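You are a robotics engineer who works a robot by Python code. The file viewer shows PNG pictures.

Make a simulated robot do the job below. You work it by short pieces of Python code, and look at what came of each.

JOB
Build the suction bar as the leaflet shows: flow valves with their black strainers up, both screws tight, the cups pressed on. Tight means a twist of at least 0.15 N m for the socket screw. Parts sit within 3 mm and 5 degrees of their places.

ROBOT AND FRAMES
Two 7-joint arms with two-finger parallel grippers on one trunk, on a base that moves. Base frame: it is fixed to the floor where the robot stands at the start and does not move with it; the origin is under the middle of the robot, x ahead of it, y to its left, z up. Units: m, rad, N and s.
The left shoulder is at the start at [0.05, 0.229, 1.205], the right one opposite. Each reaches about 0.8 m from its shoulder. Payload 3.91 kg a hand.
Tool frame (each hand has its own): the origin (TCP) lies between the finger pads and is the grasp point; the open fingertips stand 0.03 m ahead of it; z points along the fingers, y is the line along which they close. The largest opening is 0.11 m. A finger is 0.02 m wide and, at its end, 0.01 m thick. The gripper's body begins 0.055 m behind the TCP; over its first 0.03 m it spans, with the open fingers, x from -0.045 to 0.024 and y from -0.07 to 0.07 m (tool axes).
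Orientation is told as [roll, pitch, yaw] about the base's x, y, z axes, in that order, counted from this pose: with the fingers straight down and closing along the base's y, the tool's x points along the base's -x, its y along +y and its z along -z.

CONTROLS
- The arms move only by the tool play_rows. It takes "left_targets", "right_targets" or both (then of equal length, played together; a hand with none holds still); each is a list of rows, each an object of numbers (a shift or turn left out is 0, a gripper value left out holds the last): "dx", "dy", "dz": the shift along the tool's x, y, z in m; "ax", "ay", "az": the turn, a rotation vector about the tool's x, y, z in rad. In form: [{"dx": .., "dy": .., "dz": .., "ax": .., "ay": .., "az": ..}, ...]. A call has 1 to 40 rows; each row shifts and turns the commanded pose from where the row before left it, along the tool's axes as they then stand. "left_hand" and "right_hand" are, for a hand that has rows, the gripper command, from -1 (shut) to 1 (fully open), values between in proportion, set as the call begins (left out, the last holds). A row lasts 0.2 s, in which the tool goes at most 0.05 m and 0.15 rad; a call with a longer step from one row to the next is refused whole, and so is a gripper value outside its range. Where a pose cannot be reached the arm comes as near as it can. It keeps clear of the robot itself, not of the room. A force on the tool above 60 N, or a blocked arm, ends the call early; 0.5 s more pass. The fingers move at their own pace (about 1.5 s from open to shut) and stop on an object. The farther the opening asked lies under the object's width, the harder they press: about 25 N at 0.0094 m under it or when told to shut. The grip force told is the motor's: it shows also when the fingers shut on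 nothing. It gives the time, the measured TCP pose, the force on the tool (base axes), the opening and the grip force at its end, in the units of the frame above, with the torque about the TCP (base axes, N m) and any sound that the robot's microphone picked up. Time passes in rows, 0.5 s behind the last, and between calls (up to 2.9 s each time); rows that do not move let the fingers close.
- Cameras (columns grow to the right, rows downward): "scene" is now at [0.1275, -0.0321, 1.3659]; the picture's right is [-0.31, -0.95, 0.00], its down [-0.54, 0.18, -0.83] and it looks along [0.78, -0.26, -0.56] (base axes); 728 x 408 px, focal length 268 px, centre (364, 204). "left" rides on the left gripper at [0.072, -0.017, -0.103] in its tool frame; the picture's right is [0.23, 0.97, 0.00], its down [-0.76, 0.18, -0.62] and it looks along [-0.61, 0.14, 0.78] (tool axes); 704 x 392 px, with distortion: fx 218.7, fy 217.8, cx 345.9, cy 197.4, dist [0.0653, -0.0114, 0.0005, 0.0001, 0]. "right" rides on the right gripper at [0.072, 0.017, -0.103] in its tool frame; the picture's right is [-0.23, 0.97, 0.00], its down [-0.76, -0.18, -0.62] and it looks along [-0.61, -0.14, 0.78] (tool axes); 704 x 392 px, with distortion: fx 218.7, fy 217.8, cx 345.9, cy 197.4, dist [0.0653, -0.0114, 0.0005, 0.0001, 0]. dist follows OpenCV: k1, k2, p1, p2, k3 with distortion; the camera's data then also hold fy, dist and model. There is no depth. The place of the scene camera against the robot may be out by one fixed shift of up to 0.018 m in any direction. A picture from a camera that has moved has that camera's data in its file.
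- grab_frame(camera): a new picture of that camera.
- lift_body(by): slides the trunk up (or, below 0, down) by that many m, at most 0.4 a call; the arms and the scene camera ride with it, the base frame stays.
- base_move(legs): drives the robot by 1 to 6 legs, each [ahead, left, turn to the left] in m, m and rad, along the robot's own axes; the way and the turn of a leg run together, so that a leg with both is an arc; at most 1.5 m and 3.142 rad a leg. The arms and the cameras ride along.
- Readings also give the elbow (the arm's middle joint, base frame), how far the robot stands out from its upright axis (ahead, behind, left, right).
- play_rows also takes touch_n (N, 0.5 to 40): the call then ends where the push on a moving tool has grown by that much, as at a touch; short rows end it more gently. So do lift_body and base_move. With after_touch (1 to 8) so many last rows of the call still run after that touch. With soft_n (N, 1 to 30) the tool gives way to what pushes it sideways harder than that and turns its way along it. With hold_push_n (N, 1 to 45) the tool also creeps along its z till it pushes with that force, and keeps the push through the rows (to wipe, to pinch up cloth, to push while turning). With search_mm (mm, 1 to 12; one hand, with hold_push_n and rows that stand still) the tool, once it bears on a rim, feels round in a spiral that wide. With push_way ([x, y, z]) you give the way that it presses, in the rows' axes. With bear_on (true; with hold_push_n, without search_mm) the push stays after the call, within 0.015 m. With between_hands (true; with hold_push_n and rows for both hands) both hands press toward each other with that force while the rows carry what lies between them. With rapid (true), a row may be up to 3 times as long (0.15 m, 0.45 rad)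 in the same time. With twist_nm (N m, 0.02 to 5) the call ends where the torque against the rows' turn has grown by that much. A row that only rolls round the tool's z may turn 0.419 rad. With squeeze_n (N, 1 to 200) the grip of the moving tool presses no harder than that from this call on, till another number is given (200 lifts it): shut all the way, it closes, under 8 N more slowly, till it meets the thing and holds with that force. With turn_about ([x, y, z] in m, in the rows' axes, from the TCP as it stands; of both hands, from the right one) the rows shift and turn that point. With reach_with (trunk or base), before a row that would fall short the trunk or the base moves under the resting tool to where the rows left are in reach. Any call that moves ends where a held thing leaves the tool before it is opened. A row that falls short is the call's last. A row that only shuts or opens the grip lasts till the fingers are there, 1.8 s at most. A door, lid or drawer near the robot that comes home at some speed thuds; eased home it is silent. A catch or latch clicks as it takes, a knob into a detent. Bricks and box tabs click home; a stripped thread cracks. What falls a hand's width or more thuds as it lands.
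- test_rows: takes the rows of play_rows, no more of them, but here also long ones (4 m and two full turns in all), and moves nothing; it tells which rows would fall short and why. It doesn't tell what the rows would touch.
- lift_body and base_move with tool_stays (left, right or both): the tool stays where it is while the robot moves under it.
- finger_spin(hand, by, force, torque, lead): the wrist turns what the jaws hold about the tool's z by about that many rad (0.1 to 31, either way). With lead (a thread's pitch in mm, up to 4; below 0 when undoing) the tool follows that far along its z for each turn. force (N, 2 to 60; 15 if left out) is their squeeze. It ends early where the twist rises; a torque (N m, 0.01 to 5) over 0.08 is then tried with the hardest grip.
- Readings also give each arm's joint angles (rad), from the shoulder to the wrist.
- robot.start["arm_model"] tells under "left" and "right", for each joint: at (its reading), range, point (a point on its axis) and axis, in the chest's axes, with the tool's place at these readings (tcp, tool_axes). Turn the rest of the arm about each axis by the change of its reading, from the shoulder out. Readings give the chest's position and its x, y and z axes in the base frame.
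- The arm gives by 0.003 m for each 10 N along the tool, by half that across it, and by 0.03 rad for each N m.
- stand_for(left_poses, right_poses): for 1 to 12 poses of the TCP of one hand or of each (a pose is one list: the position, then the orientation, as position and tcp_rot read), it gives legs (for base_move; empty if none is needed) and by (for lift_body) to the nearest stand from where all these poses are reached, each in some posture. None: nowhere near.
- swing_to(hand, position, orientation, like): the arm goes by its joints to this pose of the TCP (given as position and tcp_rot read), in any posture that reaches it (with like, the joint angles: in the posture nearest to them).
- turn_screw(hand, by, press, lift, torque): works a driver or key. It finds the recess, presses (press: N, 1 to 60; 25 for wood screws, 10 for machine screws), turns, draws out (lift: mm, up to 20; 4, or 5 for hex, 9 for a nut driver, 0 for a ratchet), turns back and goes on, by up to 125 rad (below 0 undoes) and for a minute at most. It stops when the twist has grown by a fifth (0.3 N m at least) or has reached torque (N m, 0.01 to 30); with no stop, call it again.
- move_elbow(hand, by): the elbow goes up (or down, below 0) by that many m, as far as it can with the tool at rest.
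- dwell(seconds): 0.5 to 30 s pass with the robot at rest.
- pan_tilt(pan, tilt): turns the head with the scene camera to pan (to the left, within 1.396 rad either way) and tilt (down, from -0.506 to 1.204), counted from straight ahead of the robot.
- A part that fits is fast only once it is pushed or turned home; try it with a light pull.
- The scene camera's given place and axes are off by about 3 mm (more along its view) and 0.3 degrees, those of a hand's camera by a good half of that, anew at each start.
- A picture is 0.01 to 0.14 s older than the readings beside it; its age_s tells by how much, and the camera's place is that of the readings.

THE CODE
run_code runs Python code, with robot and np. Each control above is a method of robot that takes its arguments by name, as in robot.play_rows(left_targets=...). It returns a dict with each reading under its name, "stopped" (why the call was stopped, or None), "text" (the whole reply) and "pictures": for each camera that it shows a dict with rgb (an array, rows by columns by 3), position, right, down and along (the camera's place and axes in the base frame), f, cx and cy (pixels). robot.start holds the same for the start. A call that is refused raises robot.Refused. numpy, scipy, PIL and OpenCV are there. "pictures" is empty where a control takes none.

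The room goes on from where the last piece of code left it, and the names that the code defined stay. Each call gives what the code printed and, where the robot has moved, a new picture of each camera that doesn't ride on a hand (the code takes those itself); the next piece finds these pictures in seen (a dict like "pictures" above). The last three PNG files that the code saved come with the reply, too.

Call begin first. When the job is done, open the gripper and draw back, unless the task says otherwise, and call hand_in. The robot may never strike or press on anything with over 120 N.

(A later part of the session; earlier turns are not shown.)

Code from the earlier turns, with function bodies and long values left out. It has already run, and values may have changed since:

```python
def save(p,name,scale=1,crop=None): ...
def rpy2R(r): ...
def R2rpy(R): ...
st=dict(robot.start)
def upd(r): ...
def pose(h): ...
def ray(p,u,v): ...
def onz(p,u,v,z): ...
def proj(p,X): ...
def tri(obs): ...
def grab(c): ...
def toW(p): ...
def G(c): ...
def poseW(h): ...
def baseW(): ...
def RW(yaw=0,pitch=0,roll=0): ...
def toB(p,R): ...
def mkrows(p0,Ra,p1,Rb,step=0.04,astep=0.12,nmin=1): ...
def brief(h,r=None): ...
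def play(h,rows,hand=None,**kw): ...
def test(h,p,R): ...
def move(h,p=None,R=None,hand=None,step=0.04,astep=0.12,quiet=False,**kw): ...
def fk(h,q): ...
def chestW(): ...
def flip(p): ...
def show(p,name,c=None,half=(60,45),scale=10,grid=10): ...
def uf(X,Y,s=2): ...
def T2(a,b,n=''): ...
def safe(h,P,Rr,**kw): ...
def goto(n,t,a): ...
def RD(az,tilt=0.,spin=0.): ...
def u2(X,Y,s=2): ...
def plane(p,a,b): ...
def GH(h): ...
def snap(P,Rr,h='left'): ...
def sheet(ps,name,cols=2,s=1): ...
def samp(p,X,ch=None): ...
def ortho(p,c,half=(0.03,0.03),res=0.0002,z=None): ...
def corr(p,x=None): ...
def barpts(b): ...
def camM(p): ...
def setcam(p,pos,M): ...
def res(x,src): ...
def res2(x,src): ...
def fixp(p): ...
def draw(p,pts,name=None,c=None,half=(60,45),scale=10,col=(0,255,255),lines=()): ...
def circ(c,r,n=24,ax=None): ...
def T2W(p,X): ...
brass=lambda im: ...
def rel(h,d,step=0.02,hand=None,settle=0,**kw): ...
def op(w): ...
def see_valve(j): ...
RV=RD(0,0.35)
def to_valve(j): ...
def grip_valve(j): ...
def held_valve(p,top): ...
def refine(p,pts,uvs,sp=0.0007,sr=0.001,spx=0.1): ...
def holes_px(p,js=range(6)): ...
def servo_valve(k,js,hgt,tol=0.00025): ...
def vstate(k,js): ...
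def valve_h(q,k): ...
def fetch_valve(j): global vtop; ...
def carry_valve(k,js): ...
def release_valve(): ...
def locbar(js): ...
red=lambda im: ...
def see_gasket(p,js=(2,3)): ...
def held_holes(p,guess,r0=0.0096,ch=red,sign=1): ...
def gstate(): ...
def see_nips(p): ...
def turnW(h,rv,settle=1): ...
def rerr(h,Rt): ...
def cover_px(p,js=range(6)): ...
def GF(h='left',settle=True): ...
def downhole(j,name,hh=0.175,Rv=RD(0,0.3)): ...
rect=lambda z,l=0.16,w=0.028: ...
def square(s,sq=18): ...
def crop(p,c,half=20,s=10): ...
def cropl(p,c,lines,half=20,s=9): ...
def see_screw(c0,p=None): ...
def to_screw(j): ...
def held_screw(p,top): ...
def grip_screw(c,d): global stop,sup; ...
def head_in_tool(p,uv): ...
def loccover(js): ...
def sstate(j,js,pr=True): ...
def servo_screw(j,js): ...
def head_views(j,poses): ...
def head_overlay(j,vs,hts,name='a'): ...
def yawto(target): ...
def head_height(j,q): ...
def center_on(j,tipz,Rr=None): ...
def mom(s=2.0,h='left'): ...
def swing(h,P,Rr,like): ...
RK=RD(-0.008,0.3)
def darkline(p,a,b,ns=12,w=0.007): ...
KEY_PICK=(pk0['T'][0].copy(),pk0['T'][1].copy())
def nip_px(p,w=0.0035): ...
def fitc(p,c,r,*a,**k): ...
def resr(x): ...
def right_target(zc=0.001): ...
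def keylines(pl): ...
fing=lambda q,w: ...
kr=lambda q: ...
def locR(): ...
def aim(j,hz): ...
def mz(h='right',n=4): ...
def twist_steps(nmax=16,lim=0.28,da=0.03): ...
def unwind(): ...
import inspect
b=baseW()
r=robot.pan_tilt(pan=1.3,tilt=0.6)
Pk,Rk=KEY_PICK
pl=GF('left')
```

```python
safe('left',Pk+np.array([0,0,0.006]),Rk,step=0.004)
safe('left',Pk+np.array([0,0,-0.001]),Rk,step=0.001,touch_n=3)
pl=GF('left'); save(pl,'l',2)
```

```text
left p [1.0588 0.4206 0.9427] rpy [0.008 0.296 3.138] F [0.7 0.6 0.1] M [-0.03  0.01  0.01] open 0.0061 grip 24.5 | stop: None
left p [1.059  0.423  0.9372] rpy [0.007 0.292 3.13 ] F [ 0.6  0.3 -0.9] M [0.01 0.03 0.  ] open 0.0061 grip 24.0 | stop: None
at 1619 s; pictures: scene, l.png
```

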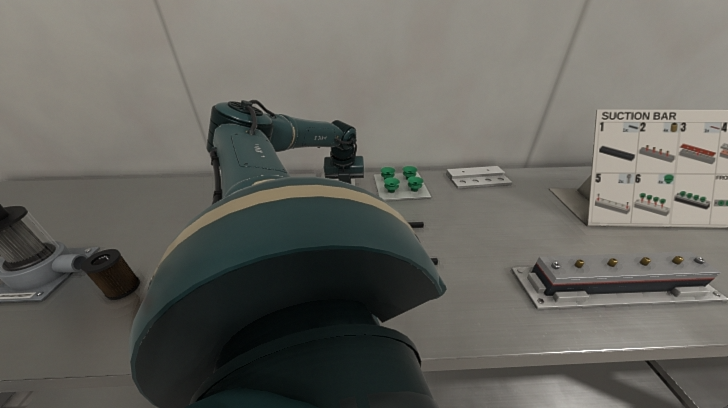

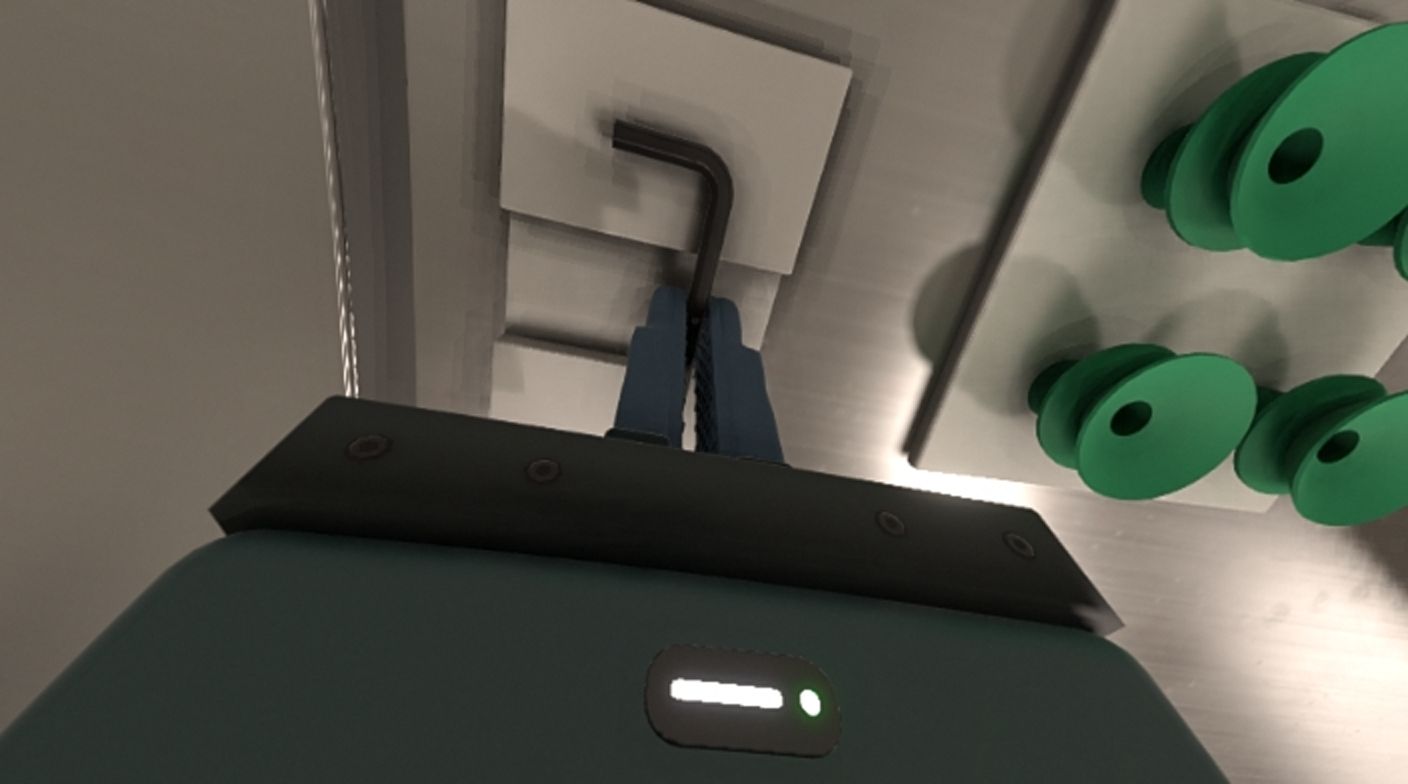

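```python
rel('left',[0,0,-0.002],step=0.0007,touch_n=3)
rel('left',[0,0,0.0],settle=2,hand=op(0.03))
r=robot.dwell(seconds=1.0); upd(r); brief('left')
pl=GF('left'); save(pl,'l0',1)
rel('left',[0,0,0.05],step=0.006)
pl=GF('left'); save(pl,'l',2)
```

```text
left p [1.0585 0.4241 0.9347] rpy [0.01  0.302 3.13 ] F [-1.1  0.2  1.8] M [-0.    0.04  0.04] open 0.0297 grip 0.0 | stop: None
at 1625 s; pictures: scene, l0.png, l.png
```

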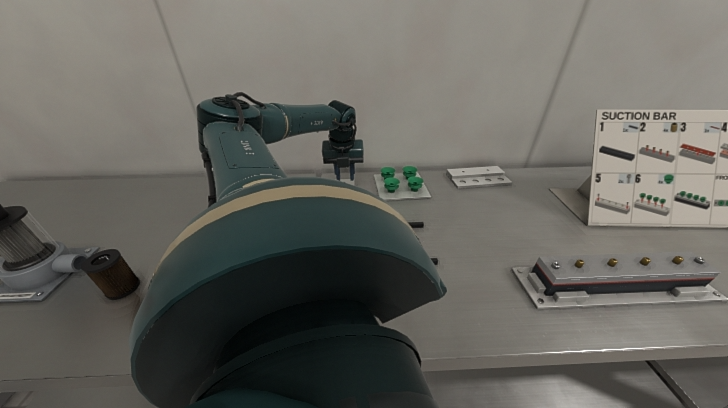

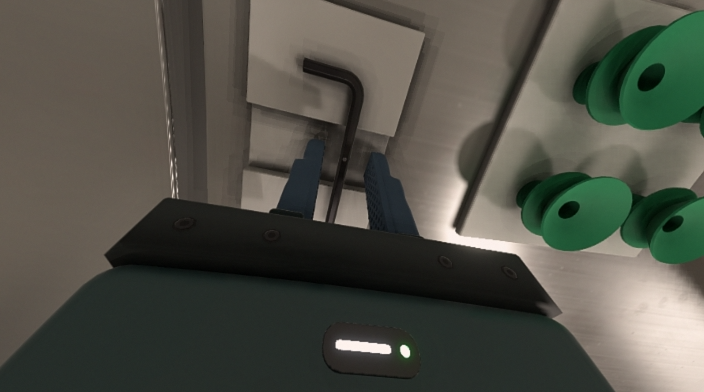

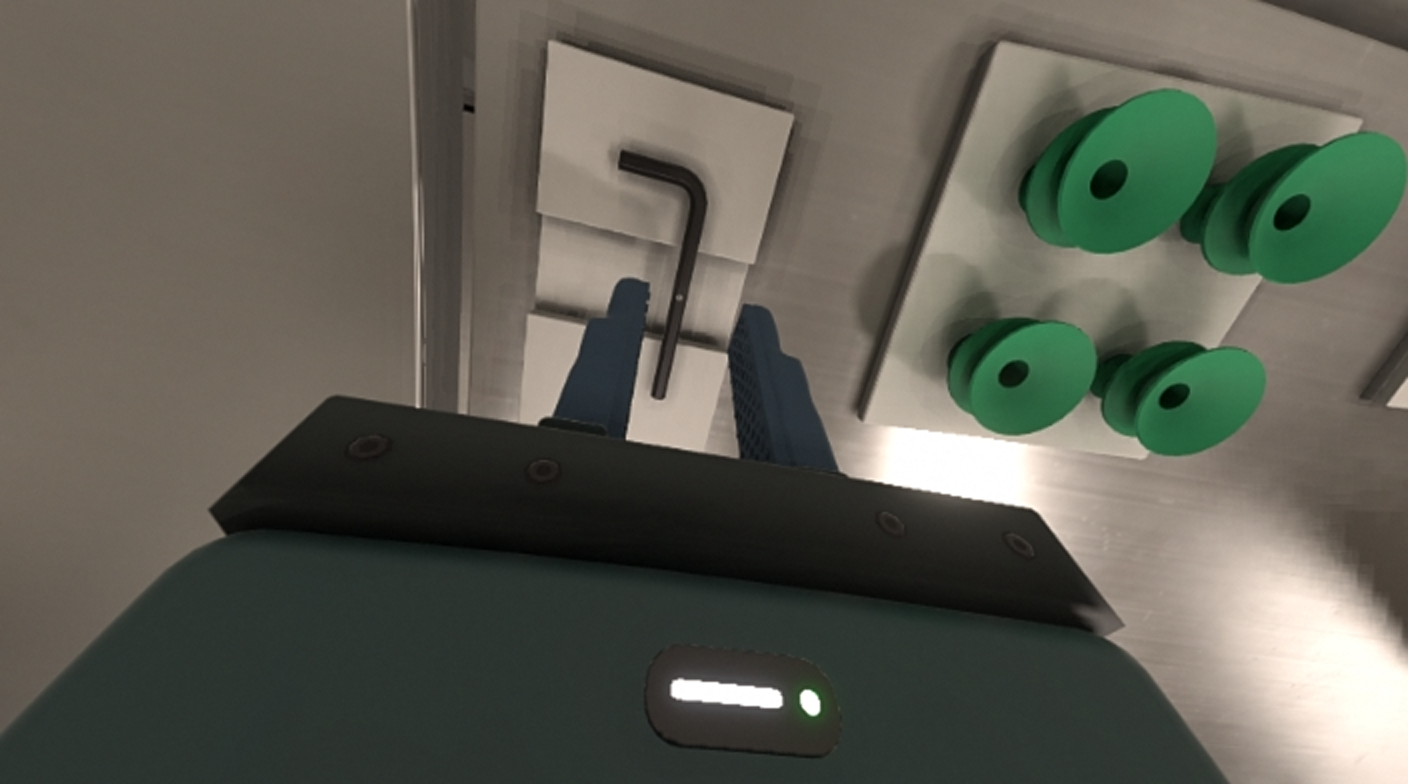

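```python
cupv=[pl]
safe('left',np.array([1.04,0.42,1.03]),RV,step=0.02)
goto(0.243,0.27,-1.35)
for P,Rr in [((1.05,0.24,1.03),RV),((1.04,0.24,1.01),RD(0,0.7)),((1.04,0.16,1.02),RD(0,0.5))]:
    safe('left',np.array(P),Rr,step=0.02)
    cupv.append(GF('left'))
for i,p in enumerate(cupv[1:]): save(p,'c%d'%i,2)
print(np.round(st['left_joint angles'],2))
```

```text
left p [1.0395 0.4189 1.0297] rpy [-0.001  0.346  3.138] F [-0.6 -0.4  0.2] M [-0.02 -0.01 -0.02] open 0.0302 grip 0.1 | stop: None
base [ 0.2405  0.2694 -1.356 ] None 1627.7
left p [1.0497 0.2399 1.0295] rpy [-0.001  0.344  3.136] F [-0.5 -0.2 -0.2] M [-0.01 -0.04  0.01] open 0.0302 grip 0.1 | stop: None
left p [1.0415 0.2393 1.0097] rpy [-0.003  0.702 -3.134] F [-0.2 -0.2 -0.1] M [ 0.02 -0.02  0.  ] open 0.0302 grip 0.0 | stop: None
left p [1.0392 0.1598 1.0206] rpy [0.001 0.5   3.14 ] F [-0.8 -0.3 -0.3] M [-0.    0.03  0.04] open 0.0302 grip 0.1 | stop: None
[ 1.29  1.84 -1.41  1.44 -1.92  1.2   1.06]
at 1633 s; pictures: scene, c0.png, c1.png, c2.png
```

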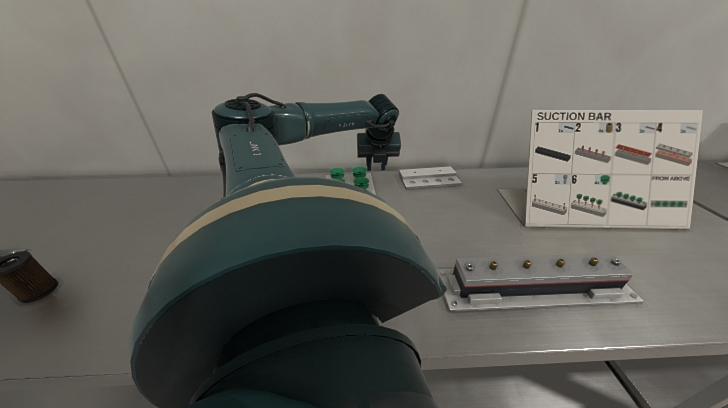

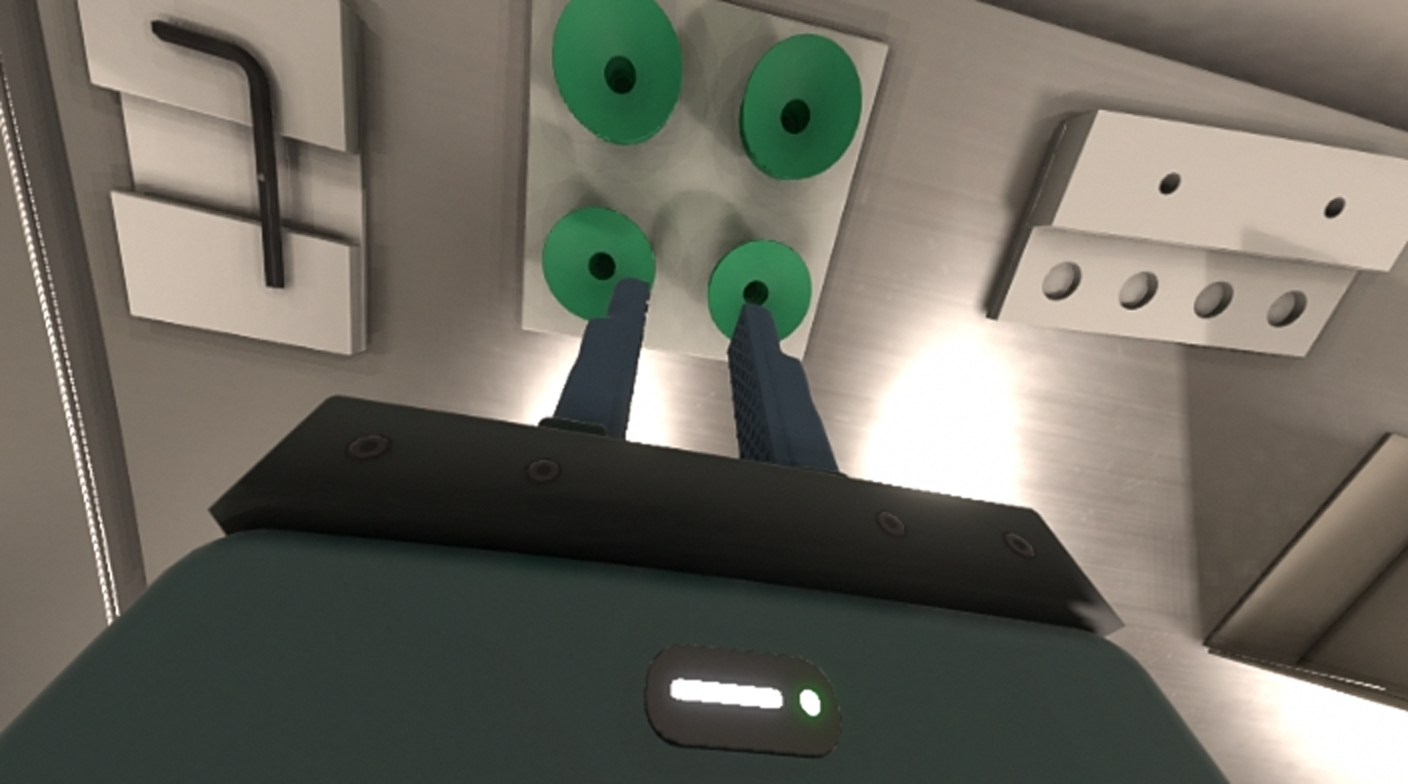

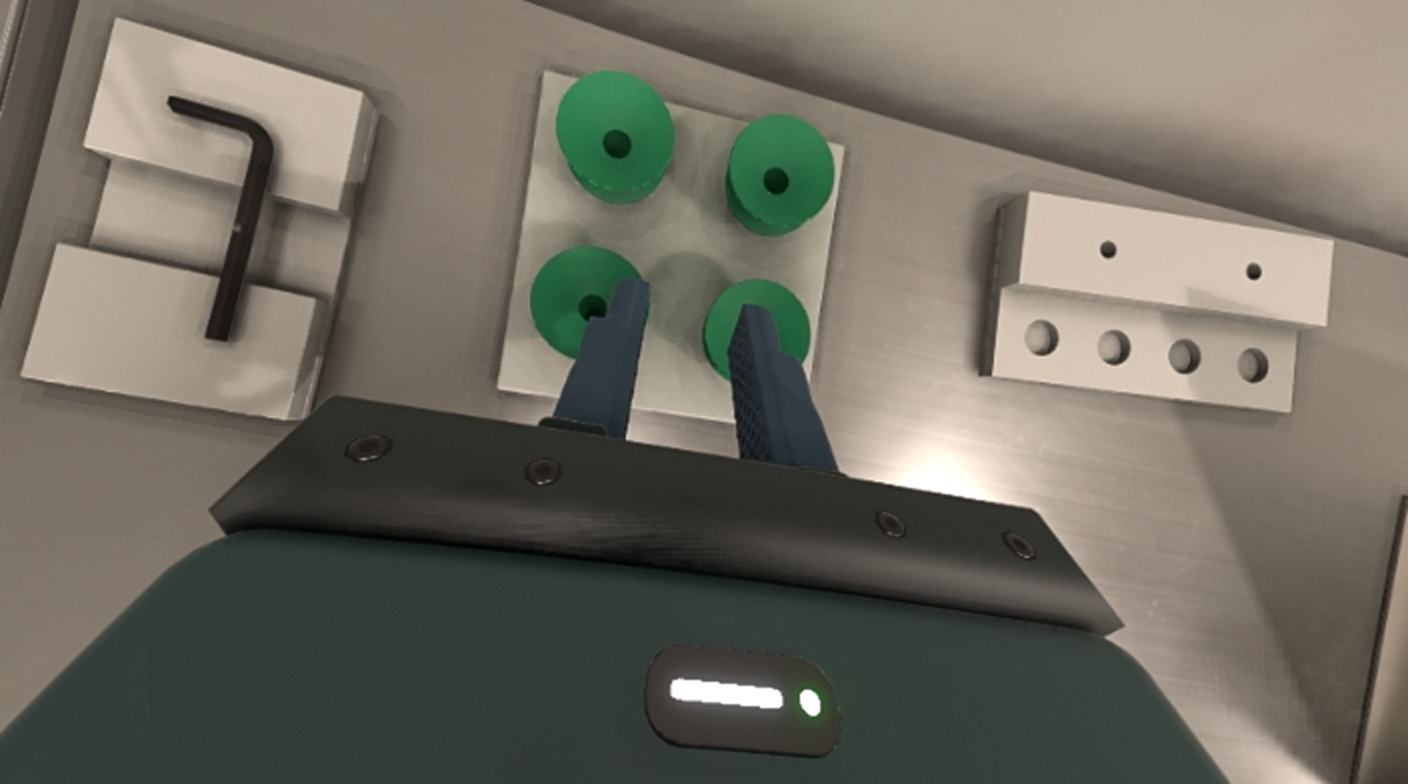

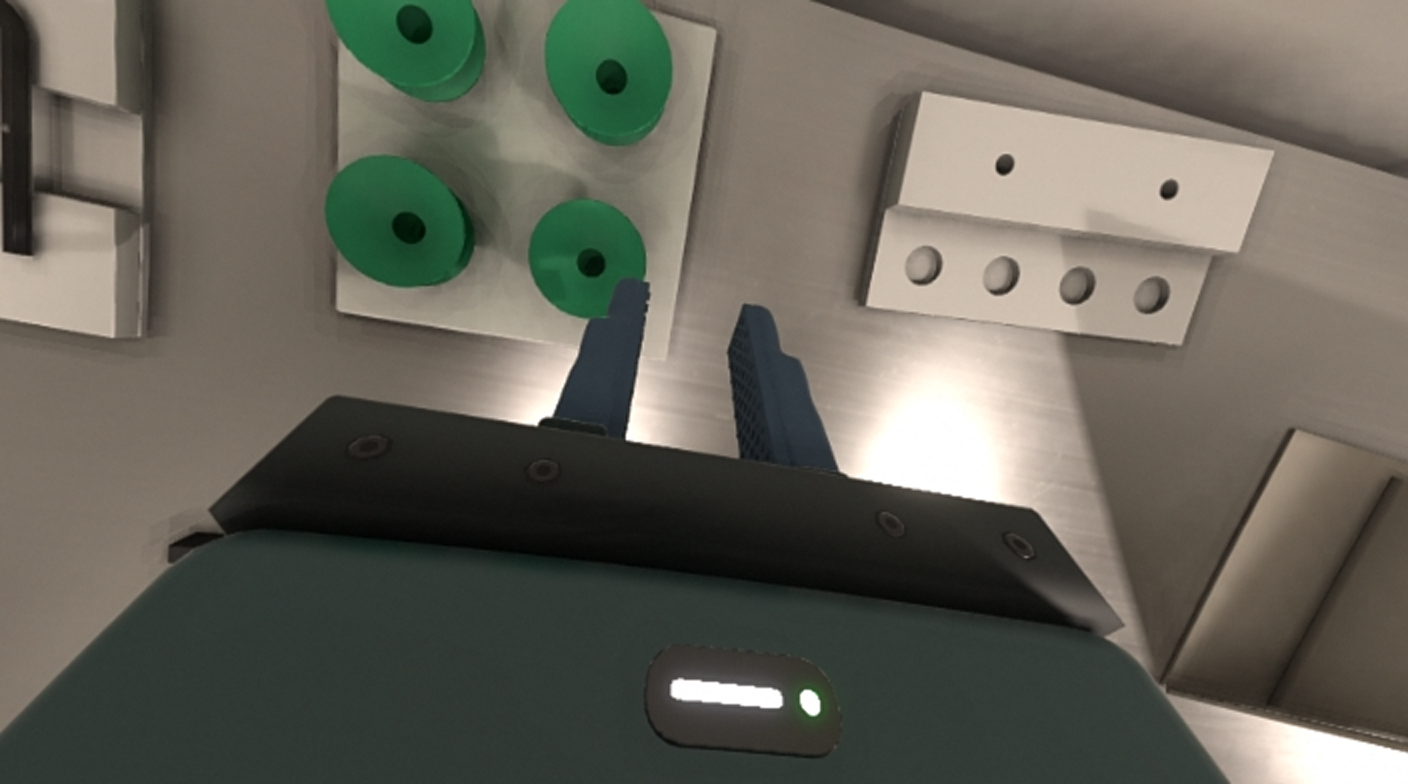

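```python
import cv2
from scipy import ndimage as ndi, optimize as opt
holes={'NL':[(0,1013,374),(1,601,265),(3,409,228)],'NR':[(0,1174,396),(1,755,291),(3,591,263)],
'FL':[(0,1108,180),(1,620,75),(2,617,144),(3,414,24)],'FR':[(0,1292,212),(1,795,117),(2,775,181),(3,611,77)]}
HC={}
for k,v in holes.items():
    o=tri([(cupv[i],(u-0.5)/2,(w-0.5)/2) for i,u,w in v]); print(k,o); HC[k]=o[0] if isinstance(o,tuple) else o
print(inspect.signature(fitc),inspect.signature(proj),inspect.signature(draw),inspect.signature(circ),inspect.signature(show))
print(proj(cupv[1],np.array([[1.066,0.277,0.933],[1.066,0.277,0.95]])))
```

```text
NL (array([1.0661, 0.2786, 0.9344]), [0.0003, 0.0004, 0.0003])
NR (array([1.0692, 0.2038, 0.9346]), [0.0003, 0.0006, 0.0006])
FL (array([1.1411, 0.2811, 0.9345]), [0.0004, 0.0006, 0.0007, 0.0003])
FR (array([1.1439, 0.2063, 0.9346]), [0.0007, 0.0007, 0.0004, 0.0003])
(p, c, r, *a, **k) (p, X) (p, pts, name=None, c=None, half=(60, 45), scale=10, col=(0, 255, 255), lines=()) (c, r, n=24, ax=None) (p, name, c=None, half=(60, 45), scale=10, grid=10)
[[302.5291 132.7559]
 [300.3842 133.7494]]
at 1633 s; pictures: none, as the robot has not moved
```

```python
def green(p):
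    a=p['rgb'].astype(float); return (a[...,1]-a[...,0])/(a[...,1]+a[...,0]+8)
def ring(c,r,z,n=90):
    a=np.linspace(0,2*np.pi,n,endpoint=False); return np.c_[c[0]+r*np.cos(a),c[1]+r*np.sin(a),np.full(n,z)]
from PIL import Image, ImageDraw
def overlay(p,rings,name,c,half=(70,55),scale=8,gain=1.6):
    x0,y0=int(c[0]-half[0]),int(c[1]-half[1])
    im=Image.fromarray(np.clip(p['rgb'].astype(float)*gain,0,255).astype(np.uint8)).crop((x0,y0,x0+2*half[0],y0+2*half[1])).resize((2*half[0]*scale,2*half[1]*scale),Image.BICUBIC)
    d=ImageDraw.Draw(im)
    for X in rings:
        uv=(proj(p,X)-[x0-0.5,y0-0.5])*scale
        for u,v in uv: d.ellipse([u-1.2,v-1.2,u+1.2,v+1.2],fill=(255,60,255))
    if name: im.save(name+'.png')
    return im
c=HC['FL']
overlay(cupv[0],[ring(c,0.025,0.947),ring(c,0.023,0.928),ring(c,0.010,0.903)],'o1',(600,95),half=(100,60),scale=7)
```

```text
at 1633 s; pictures: o1.png
```

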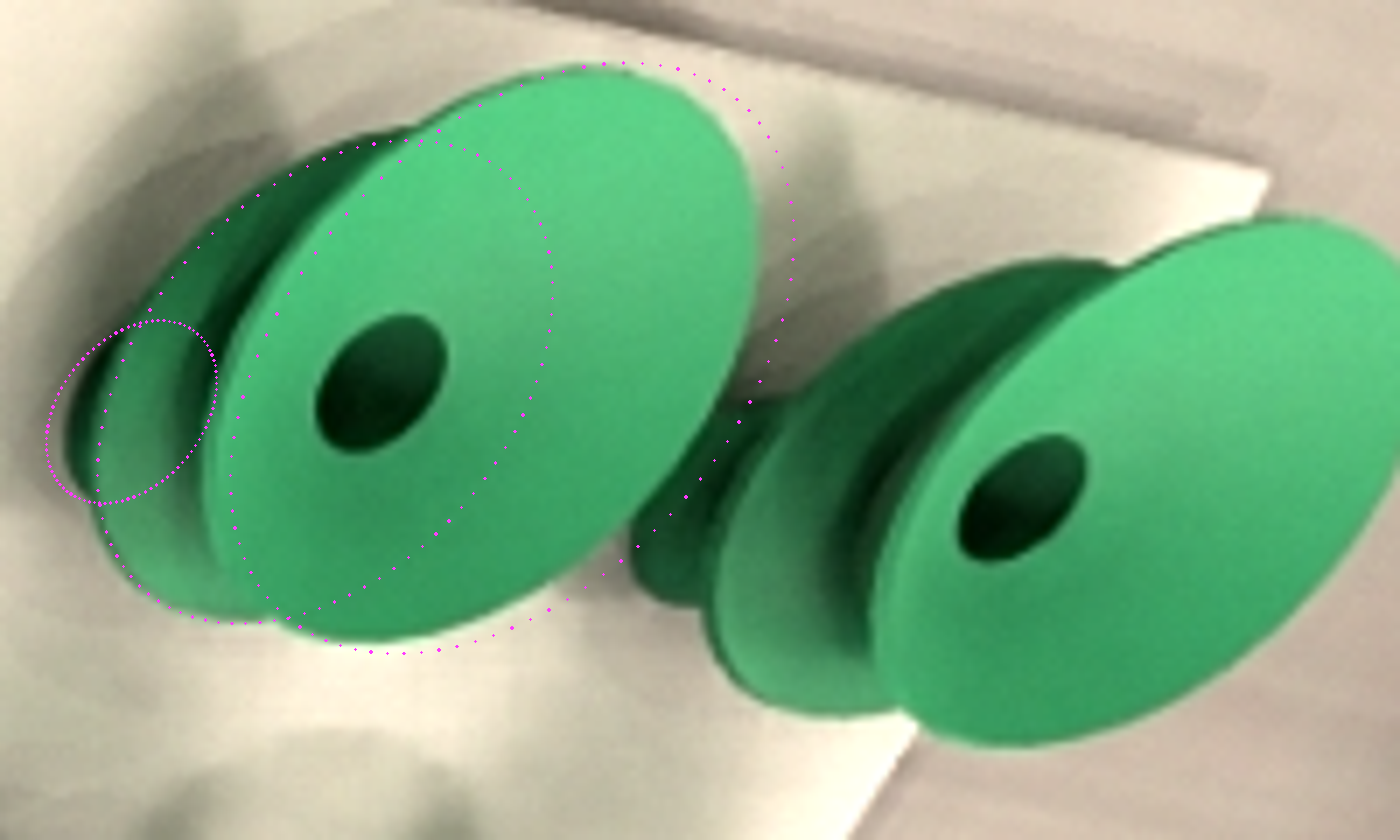

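```python
def gcontour(p,thr=0.17,minarea=150):
    g=ndi.gaussian_filter(green(p),0.5)
    a=p['rgb'].astype(float)
    blue=(a[...,2]>a[...,1]*0.98)&(a[...,2]>a[...,0]*1.15)
    isg=(g>thr)&(a[...,1]>a[...,2]*1.2)
    lab,n=ndi.label(isg); keep=np.zeros_like(isg)
    for i in range(1,n+1):
        if (lab==i).sum()>minarea: keep|=lab==i
    keep=ndi.binary_fill_holes(keep)
    bad=ndi.binary_dilation(blue,iterations=3)
    # subpixel: linear G-R difference
    d=a[...,1]-a[...,0]
    cs,_=cv2.findContours(keep.astype(np.uint8),cv2.RETR_EXTERNAL,cv2.CHAIN_APPROX_NONE)
    pts=[]
    sm=ndi.gaussian_filter(keep.astype(float),1.5); gy,gx=np.gradient(sm)
    H,W_=d.shape
    for c in cs:
        for x,y in c[:,0]:
            if x<4 or y<4 or x>W_-5 or y>H-5 or bad[y,x]: continue
            nn=-np.array([gx[y,x],gy[y,x]]); L=np.linalg.norm(nn)
            if L<1e-3: continue
            nn/=L; s=np.linspace(-3,3,25)
            pr=ndi.map_coordinates(d,[y+s*nn[1],x+s*nn[0]],order=1)
            hi,lo=pr[:4].mean(),pr[-4:].mean()
            if hi-lo<12: continue
            m=(hi+lo)/2; k=np.where((pr[:-1]>=m)&(pr[1:]<m))[0]
            if len(k)!=1: continue
            k=k[0]; ss=s[k]+(pr[k]-m)/(pr[k]-pr[k+1])*(s[1]-s[0])
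            pts.append([x+ss*nn[0],y+ss*nn[1]])
    return np.array(pts)
print(ray(cupv[0],100,100))
def rays(p,uv):
    out=[ray(p,u,v) for u,v in uv]
    if isinstance(out[0],tuple): return out[0][0],np.array([o[1] for o in out])
    return None,np.array(out)
CS=[gcontour(p) for p in cupv]; print([len(c) for c in CS])
print([k for k in cupv[0].keys()])
```

```text
(array([1.0978, 0.4397, 1.1069]), array([-0.1191,  0.6305, -0.767 ]))
[821, 588, 547, 605]
['position', 'right', 'down', 'along', 'f', 'cx', 'cy', 'fy', 'dist', 'model', 'age_s', 'rgb', 'tool', 'cam', 'raw', 'T']
at 1633 s; pictures: none, as the robot has not moved
```

```python
RY=[rays(p,c) for p,c in zip(cupv,CS)]
names=['NL','NR','FL','FR']
def cupres(cs,prof,o,D):
    best=np.full(len(D),9.)
    for c in cs:
        for r,z in prof:
            s=(z-o[2])/D[:,2]; X=o[:2]+s[:,None]*D[:,:2]
            best=np.minimum(best,np.linalg.norm(X-c,axis=1)-r)
    return best
def mkprof(x):
    r3,z3,r2,z2,r0,z0=x
    return [(r3,z3),(r2,z2)]+[(r0,z) for z in np.linspace(z0,z0+0.016,12)]
def f(x):
    cs=x[:8].reshape(4,2); return np.concatenate([cupres(cs,mkprof(x[8:]),o,D) for o,D in RY])*1000
x0=np.r_[np.concatenate([HC[k][:2] for k in names]),0.025,0.944,0.023,0.928,0.009,0.904]
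s=opt.least_squares(f,x0,loss='soft_l1',f_scale=0.5,x_scale=0.001)
print(s.x[:8].reshape(4,2),s.x[8:],np.sqrt(np.mean(s.fun**2)),np.median(abs(s.fun)))
CUP=dict(zip(names,s.x[:8].reshape(4,2))); PROF=s.x[8:]
rs=[]
for k in names: rs+=[ring(CUP[k],PROF[0],PROF[1]),ring(CUP[k],PROF[2],PROF[3]),ring(CUP[k],PROF[4],PROF[5],40)]
overlay(cupv[0],rs,'o1',(585,135),half=(120,100),scale=6)
```

```text
[[1.0663 0.2785]
 [1.0691 0.2035]
 [1.1414 0.2812]
 [1.1441 0.2063]] [0.0246 0.9442 0.0229 0.9267 0.0187 0.9314] 0.6569740245267273 0.323960299118322
at 1633 s; pictures: o1.png
```

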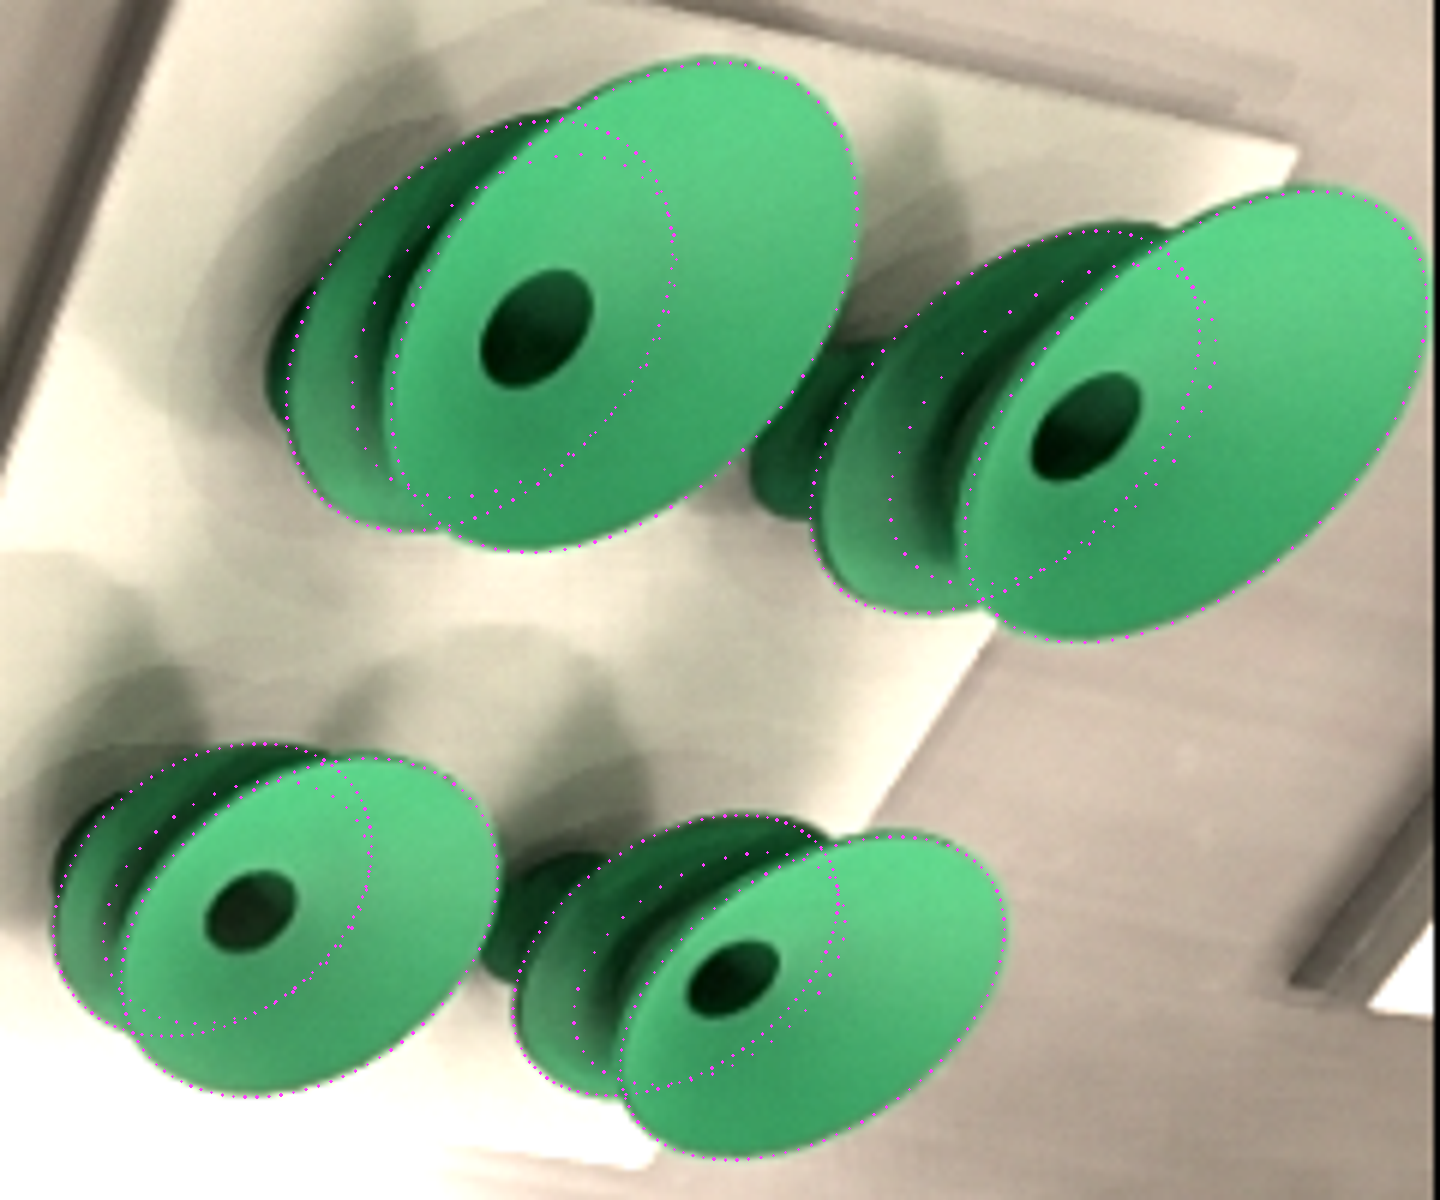

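```python
def cupgrip(c,tau,ztip=0.917,zmid=0.937):
    return np.array([c[0]+(zmid-ztip)*np.tan(tau)-0.03*np.sin(tau),c[1],ztip+0.03*np.cos(tau)]),RD(0,tau)
for k in names:
    for tau in (0.2,0.3,0.4,0.5,0.6):
        P,Rr=cupgrip(CUP[k],tau); print(k,tau,P,str(test('left',P,Rr))[:70])
```

```text
NL 0.2 [1.0644 0.2785 0.9464] every row is in reach
NL 0.3 [1.0637 0.2785 0.9457] every row is in reach
NL 0.4 [1.0631 0.2785 0.9446] every row is in reach
NL 0.5 [1.0629 0.2785 0.9433] every row is in reach
NL 0.6 [1.0631 0.2785 0.9418] every row is in reach
NR 0.2 [1.0672 0.2035 0.9464] every row is in reach
NR 0.3 [1.0664 0.2035 0.9457] every row is in reach
NR 0.4 [1.0659 0.2035 0.9446] every row is in reach
NR 0.5 [1.0657 0.2035 0.9433] every row is in reach
NR 0.6 [1.0659 0.2035 0.9418] every row is in reach
FL 0.2 [1.1395 0.2812 0.9464] left hand would fall short: row 5 (row 5: the arm is stretched; short 
FL 0.3 [1.1388 0.2812 0.9457] every row is in reach
FL 0.4 [1.1382 0.2812 0.9446] every row is in reach
FL 0.5 [1.138  0.2812 0.9433] every row is in reach
FL 0.6 [1.1382 0.2812 0.9418] every row is in reach
FR 0.2 [1.1422 0.2063 0.9464] left hand would fall short: row 4 (row 4: the arm is stretched; short 
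FR 0.3 [1.1414 0.2063 0.9457] left hand would fall short: row 4 (row 4: the arm is stretched; short 
FR 0.4 [1.1409 0.2063 0.9446] every row is in reach
FR 0.5 [1.1407 0.2063 0.9433] every row is in reach
FR 0.6 [1.1409 0.2063 0.9418] every row is in reach
at 1633 s; pictures: scene
```

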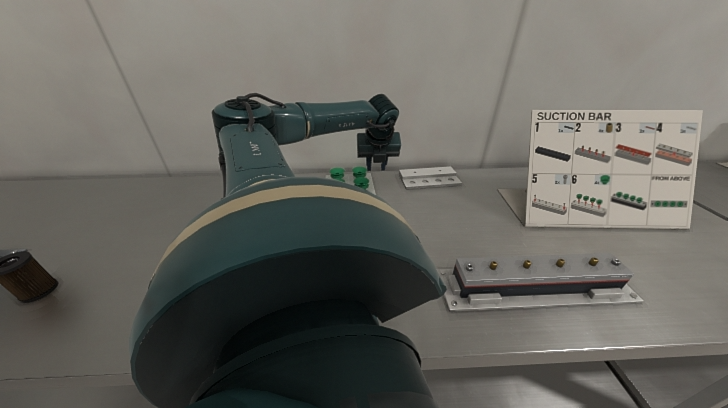

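```python
def loccups(p,ks,init=None):
    uv=gcontour(p); o,D=rays(p,uv)
    prof=[(PROF[0],PROF[1]),(PROF[2],PROF[3])]
    cs=np.array([CUP[k] for k in ks])
    r0=cupres(cs,prof,o,D); m=abs(r0)<0.004
    s=opt.least_squares(lambda d:cupres(cs+d,prof,o,D[m])*1000,np.zeros(2),loss='soft_l1',f_scale=0.4,x_scale=0.001)
    return s.x,m.sum(),np.median(abs(s.fun))
k='NR'; tau=0.2
P,Rr=cupgrip(CUP[k],tau)
safe('left',P+[0,0,0.06],Rr,step=0.02,hand=op(0.062))
safe('left',P+[0,0,0.035],Rr,step=0.01)
pl=GF('left'); print(loccups(pl,[k]),loccups(pl,names)); save(pl,'l',2)
```

```text
left p [1.0677 0.2048 1.0073] rpy [0.    0.199 3.14 ] F [ 0.6 -0.1  0.3] M [0.03 0.01 0.02] open 0.062 grip 0.1 | stop: None
left p [1.0677 0.2039 0.9813] rpy [-0.002  0.202 -3.141] F [ 0.6 -0.6 -1.2] M [ 0.01 -0.02  0.01] open 0.062 grip 0.0 | stop: None
(array([ 0.0007, -0.0001]), np.int64(188), np.float64(0.11228750336735385)) (array([0.0004, 0.    ]), np.int64(704), np.float64(0.17248134533130732))
at 1635 s; pictures: scene, l.png
```

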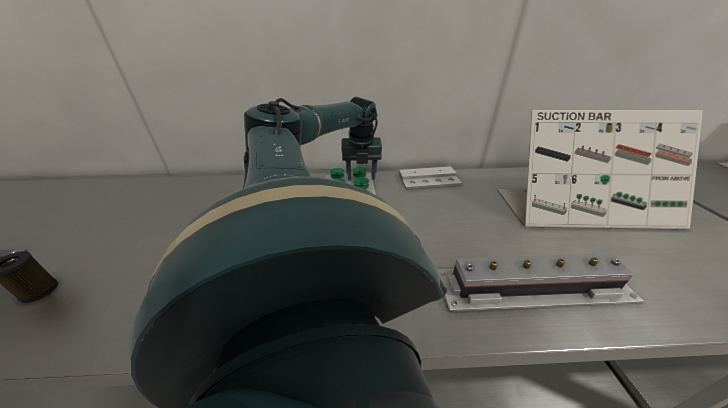

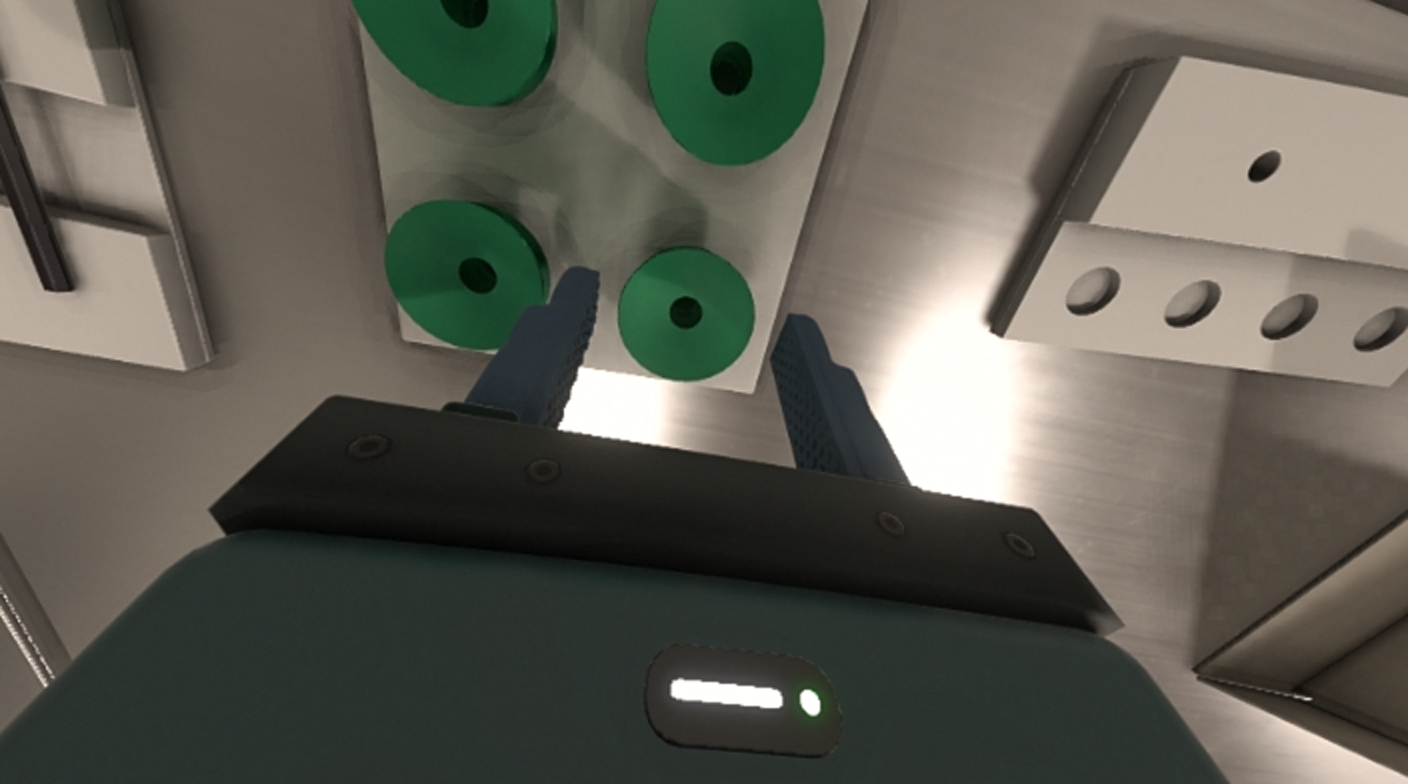

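```python
safe('left',P+[0.0005,0,0.0],Rr,step=0.004,touch_n=3,hand=op(0.059))
pl=GF('left'); d=loccups(pl,[k]); print(d,loccups(pl,names)); save(pl,'l',2)
T,Rt=pl['T']; print('cup lip in tool',Rt.T@(np.r_[CUP[k]+d[0],PROF[1]]-T))
```

```text
left p [1.0664 0.2032 0.9454] rpy [ 0.007  0.199 -3.14 ] F [-0.1  0.3 -0.1] M [-0.01 -0.03 -0.03] open 0.059 grip 0.2 | stop: None
(array([ 0.0008, -0.0004]), np.int64(208), np.float64(0.39939455841530963)) (array([ 0.0002, -0.0005]), np.int64(794), np.float64(0.36179285219968027))
cup lip in tool [ 0.0036 -0.0003  0.0019]
at 1638 s; pictures: scene, l.png
```

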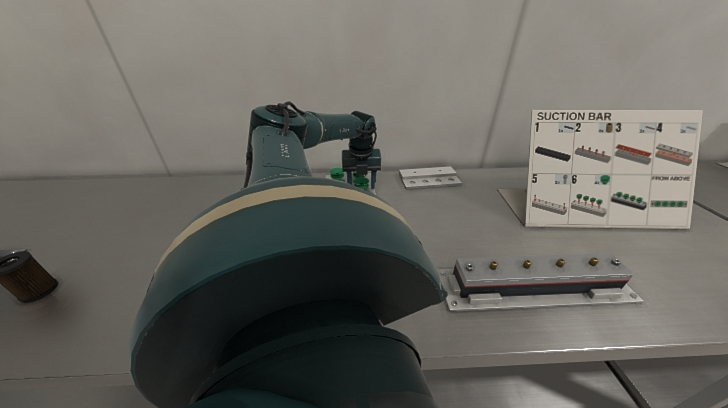

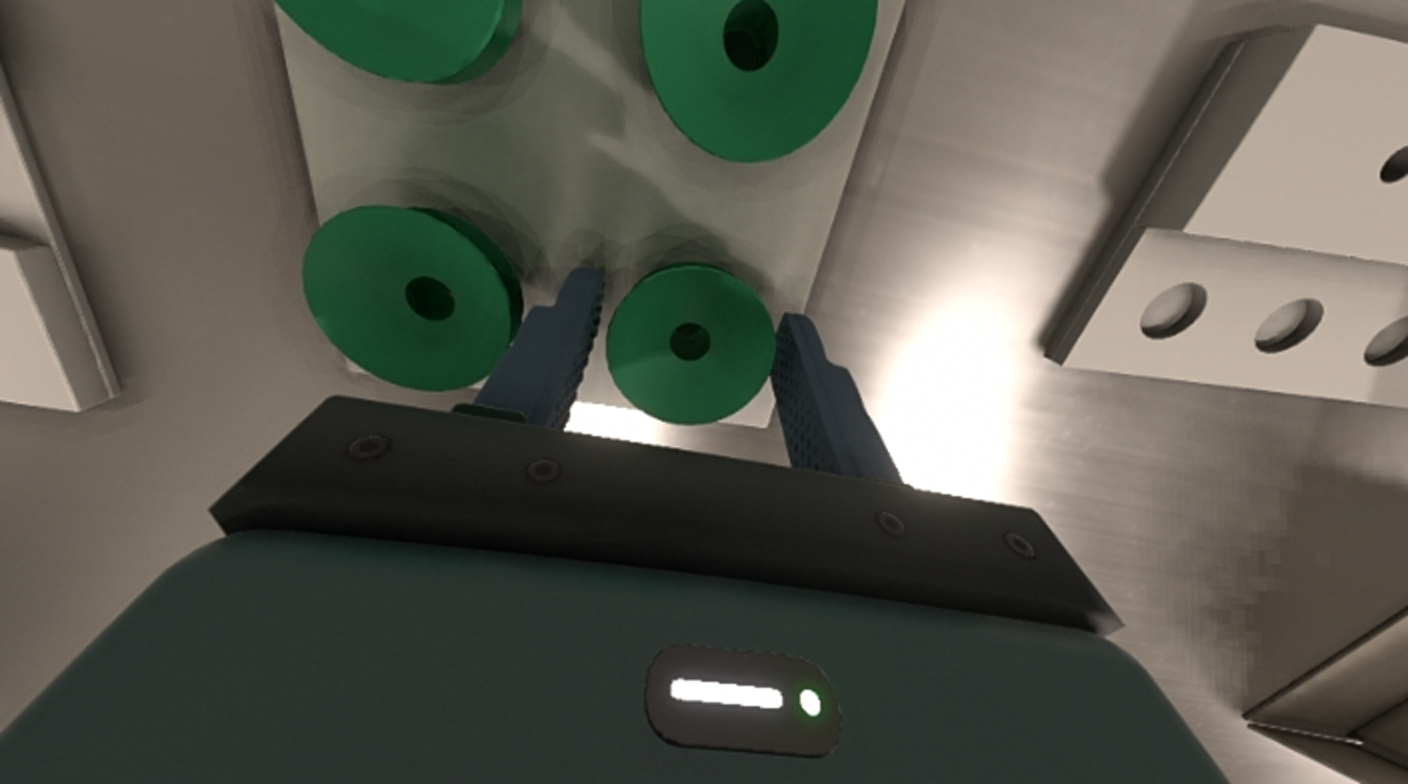

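```python
rel('left',[0.0012,0,0])
r=play('left',[{}]*6,hand=-1,squeeze_n=10); brief('left')
r=play('left',[{}]*4,hand=-1,squeeze_n=200); brief('left')
pg=GF('left'); d=loccups(pg,[k]); print(d); save(pg,'l0',2)
rel('left',[0,0,0.008],step=0.002); brief('left')
rel('left',[0,0,0.07],step=0.008); brief('left')
pl=GF('left'); save(pl,'l',2)
```

```text
left p [1.0665 0.2032 0.9468] rpy [ 0.008  0.2   -3.141] F [-0.3 -0.6  0.2] M [-0.01 -0.   -0.02] open 0.0489 grip 9.3 | stop: None
left p [1.0665 0.2032 0.9468] rpy [ 0.008  0.2   -3.141] F [-0.2  1.   0.4] M [0.01 0.03 0.01] open 0.0484 grip 23.9 | stop: None
(array([-0.0007, -0.0012]), np.int64(164), np.float64(0.23524378337872257))
left p [1.0679 0.2047 0.9541] rpy [0.008 0.198 3.14 ] F [-0.4  0.2  0.2] M [ 0.   -0.01 -0.01] open 0.0484 grip 23.5 | stop: None
left p [1.0674 0.2051 1.0236] rpy [ 0.008  0.198 -3.141] F [ 0.   0.  -0.7] M [0.   0.   0.02] open 0.0484 grip 23.6 | stop: None
at 1646 s; pictures: scene, l0.png, l.png
```

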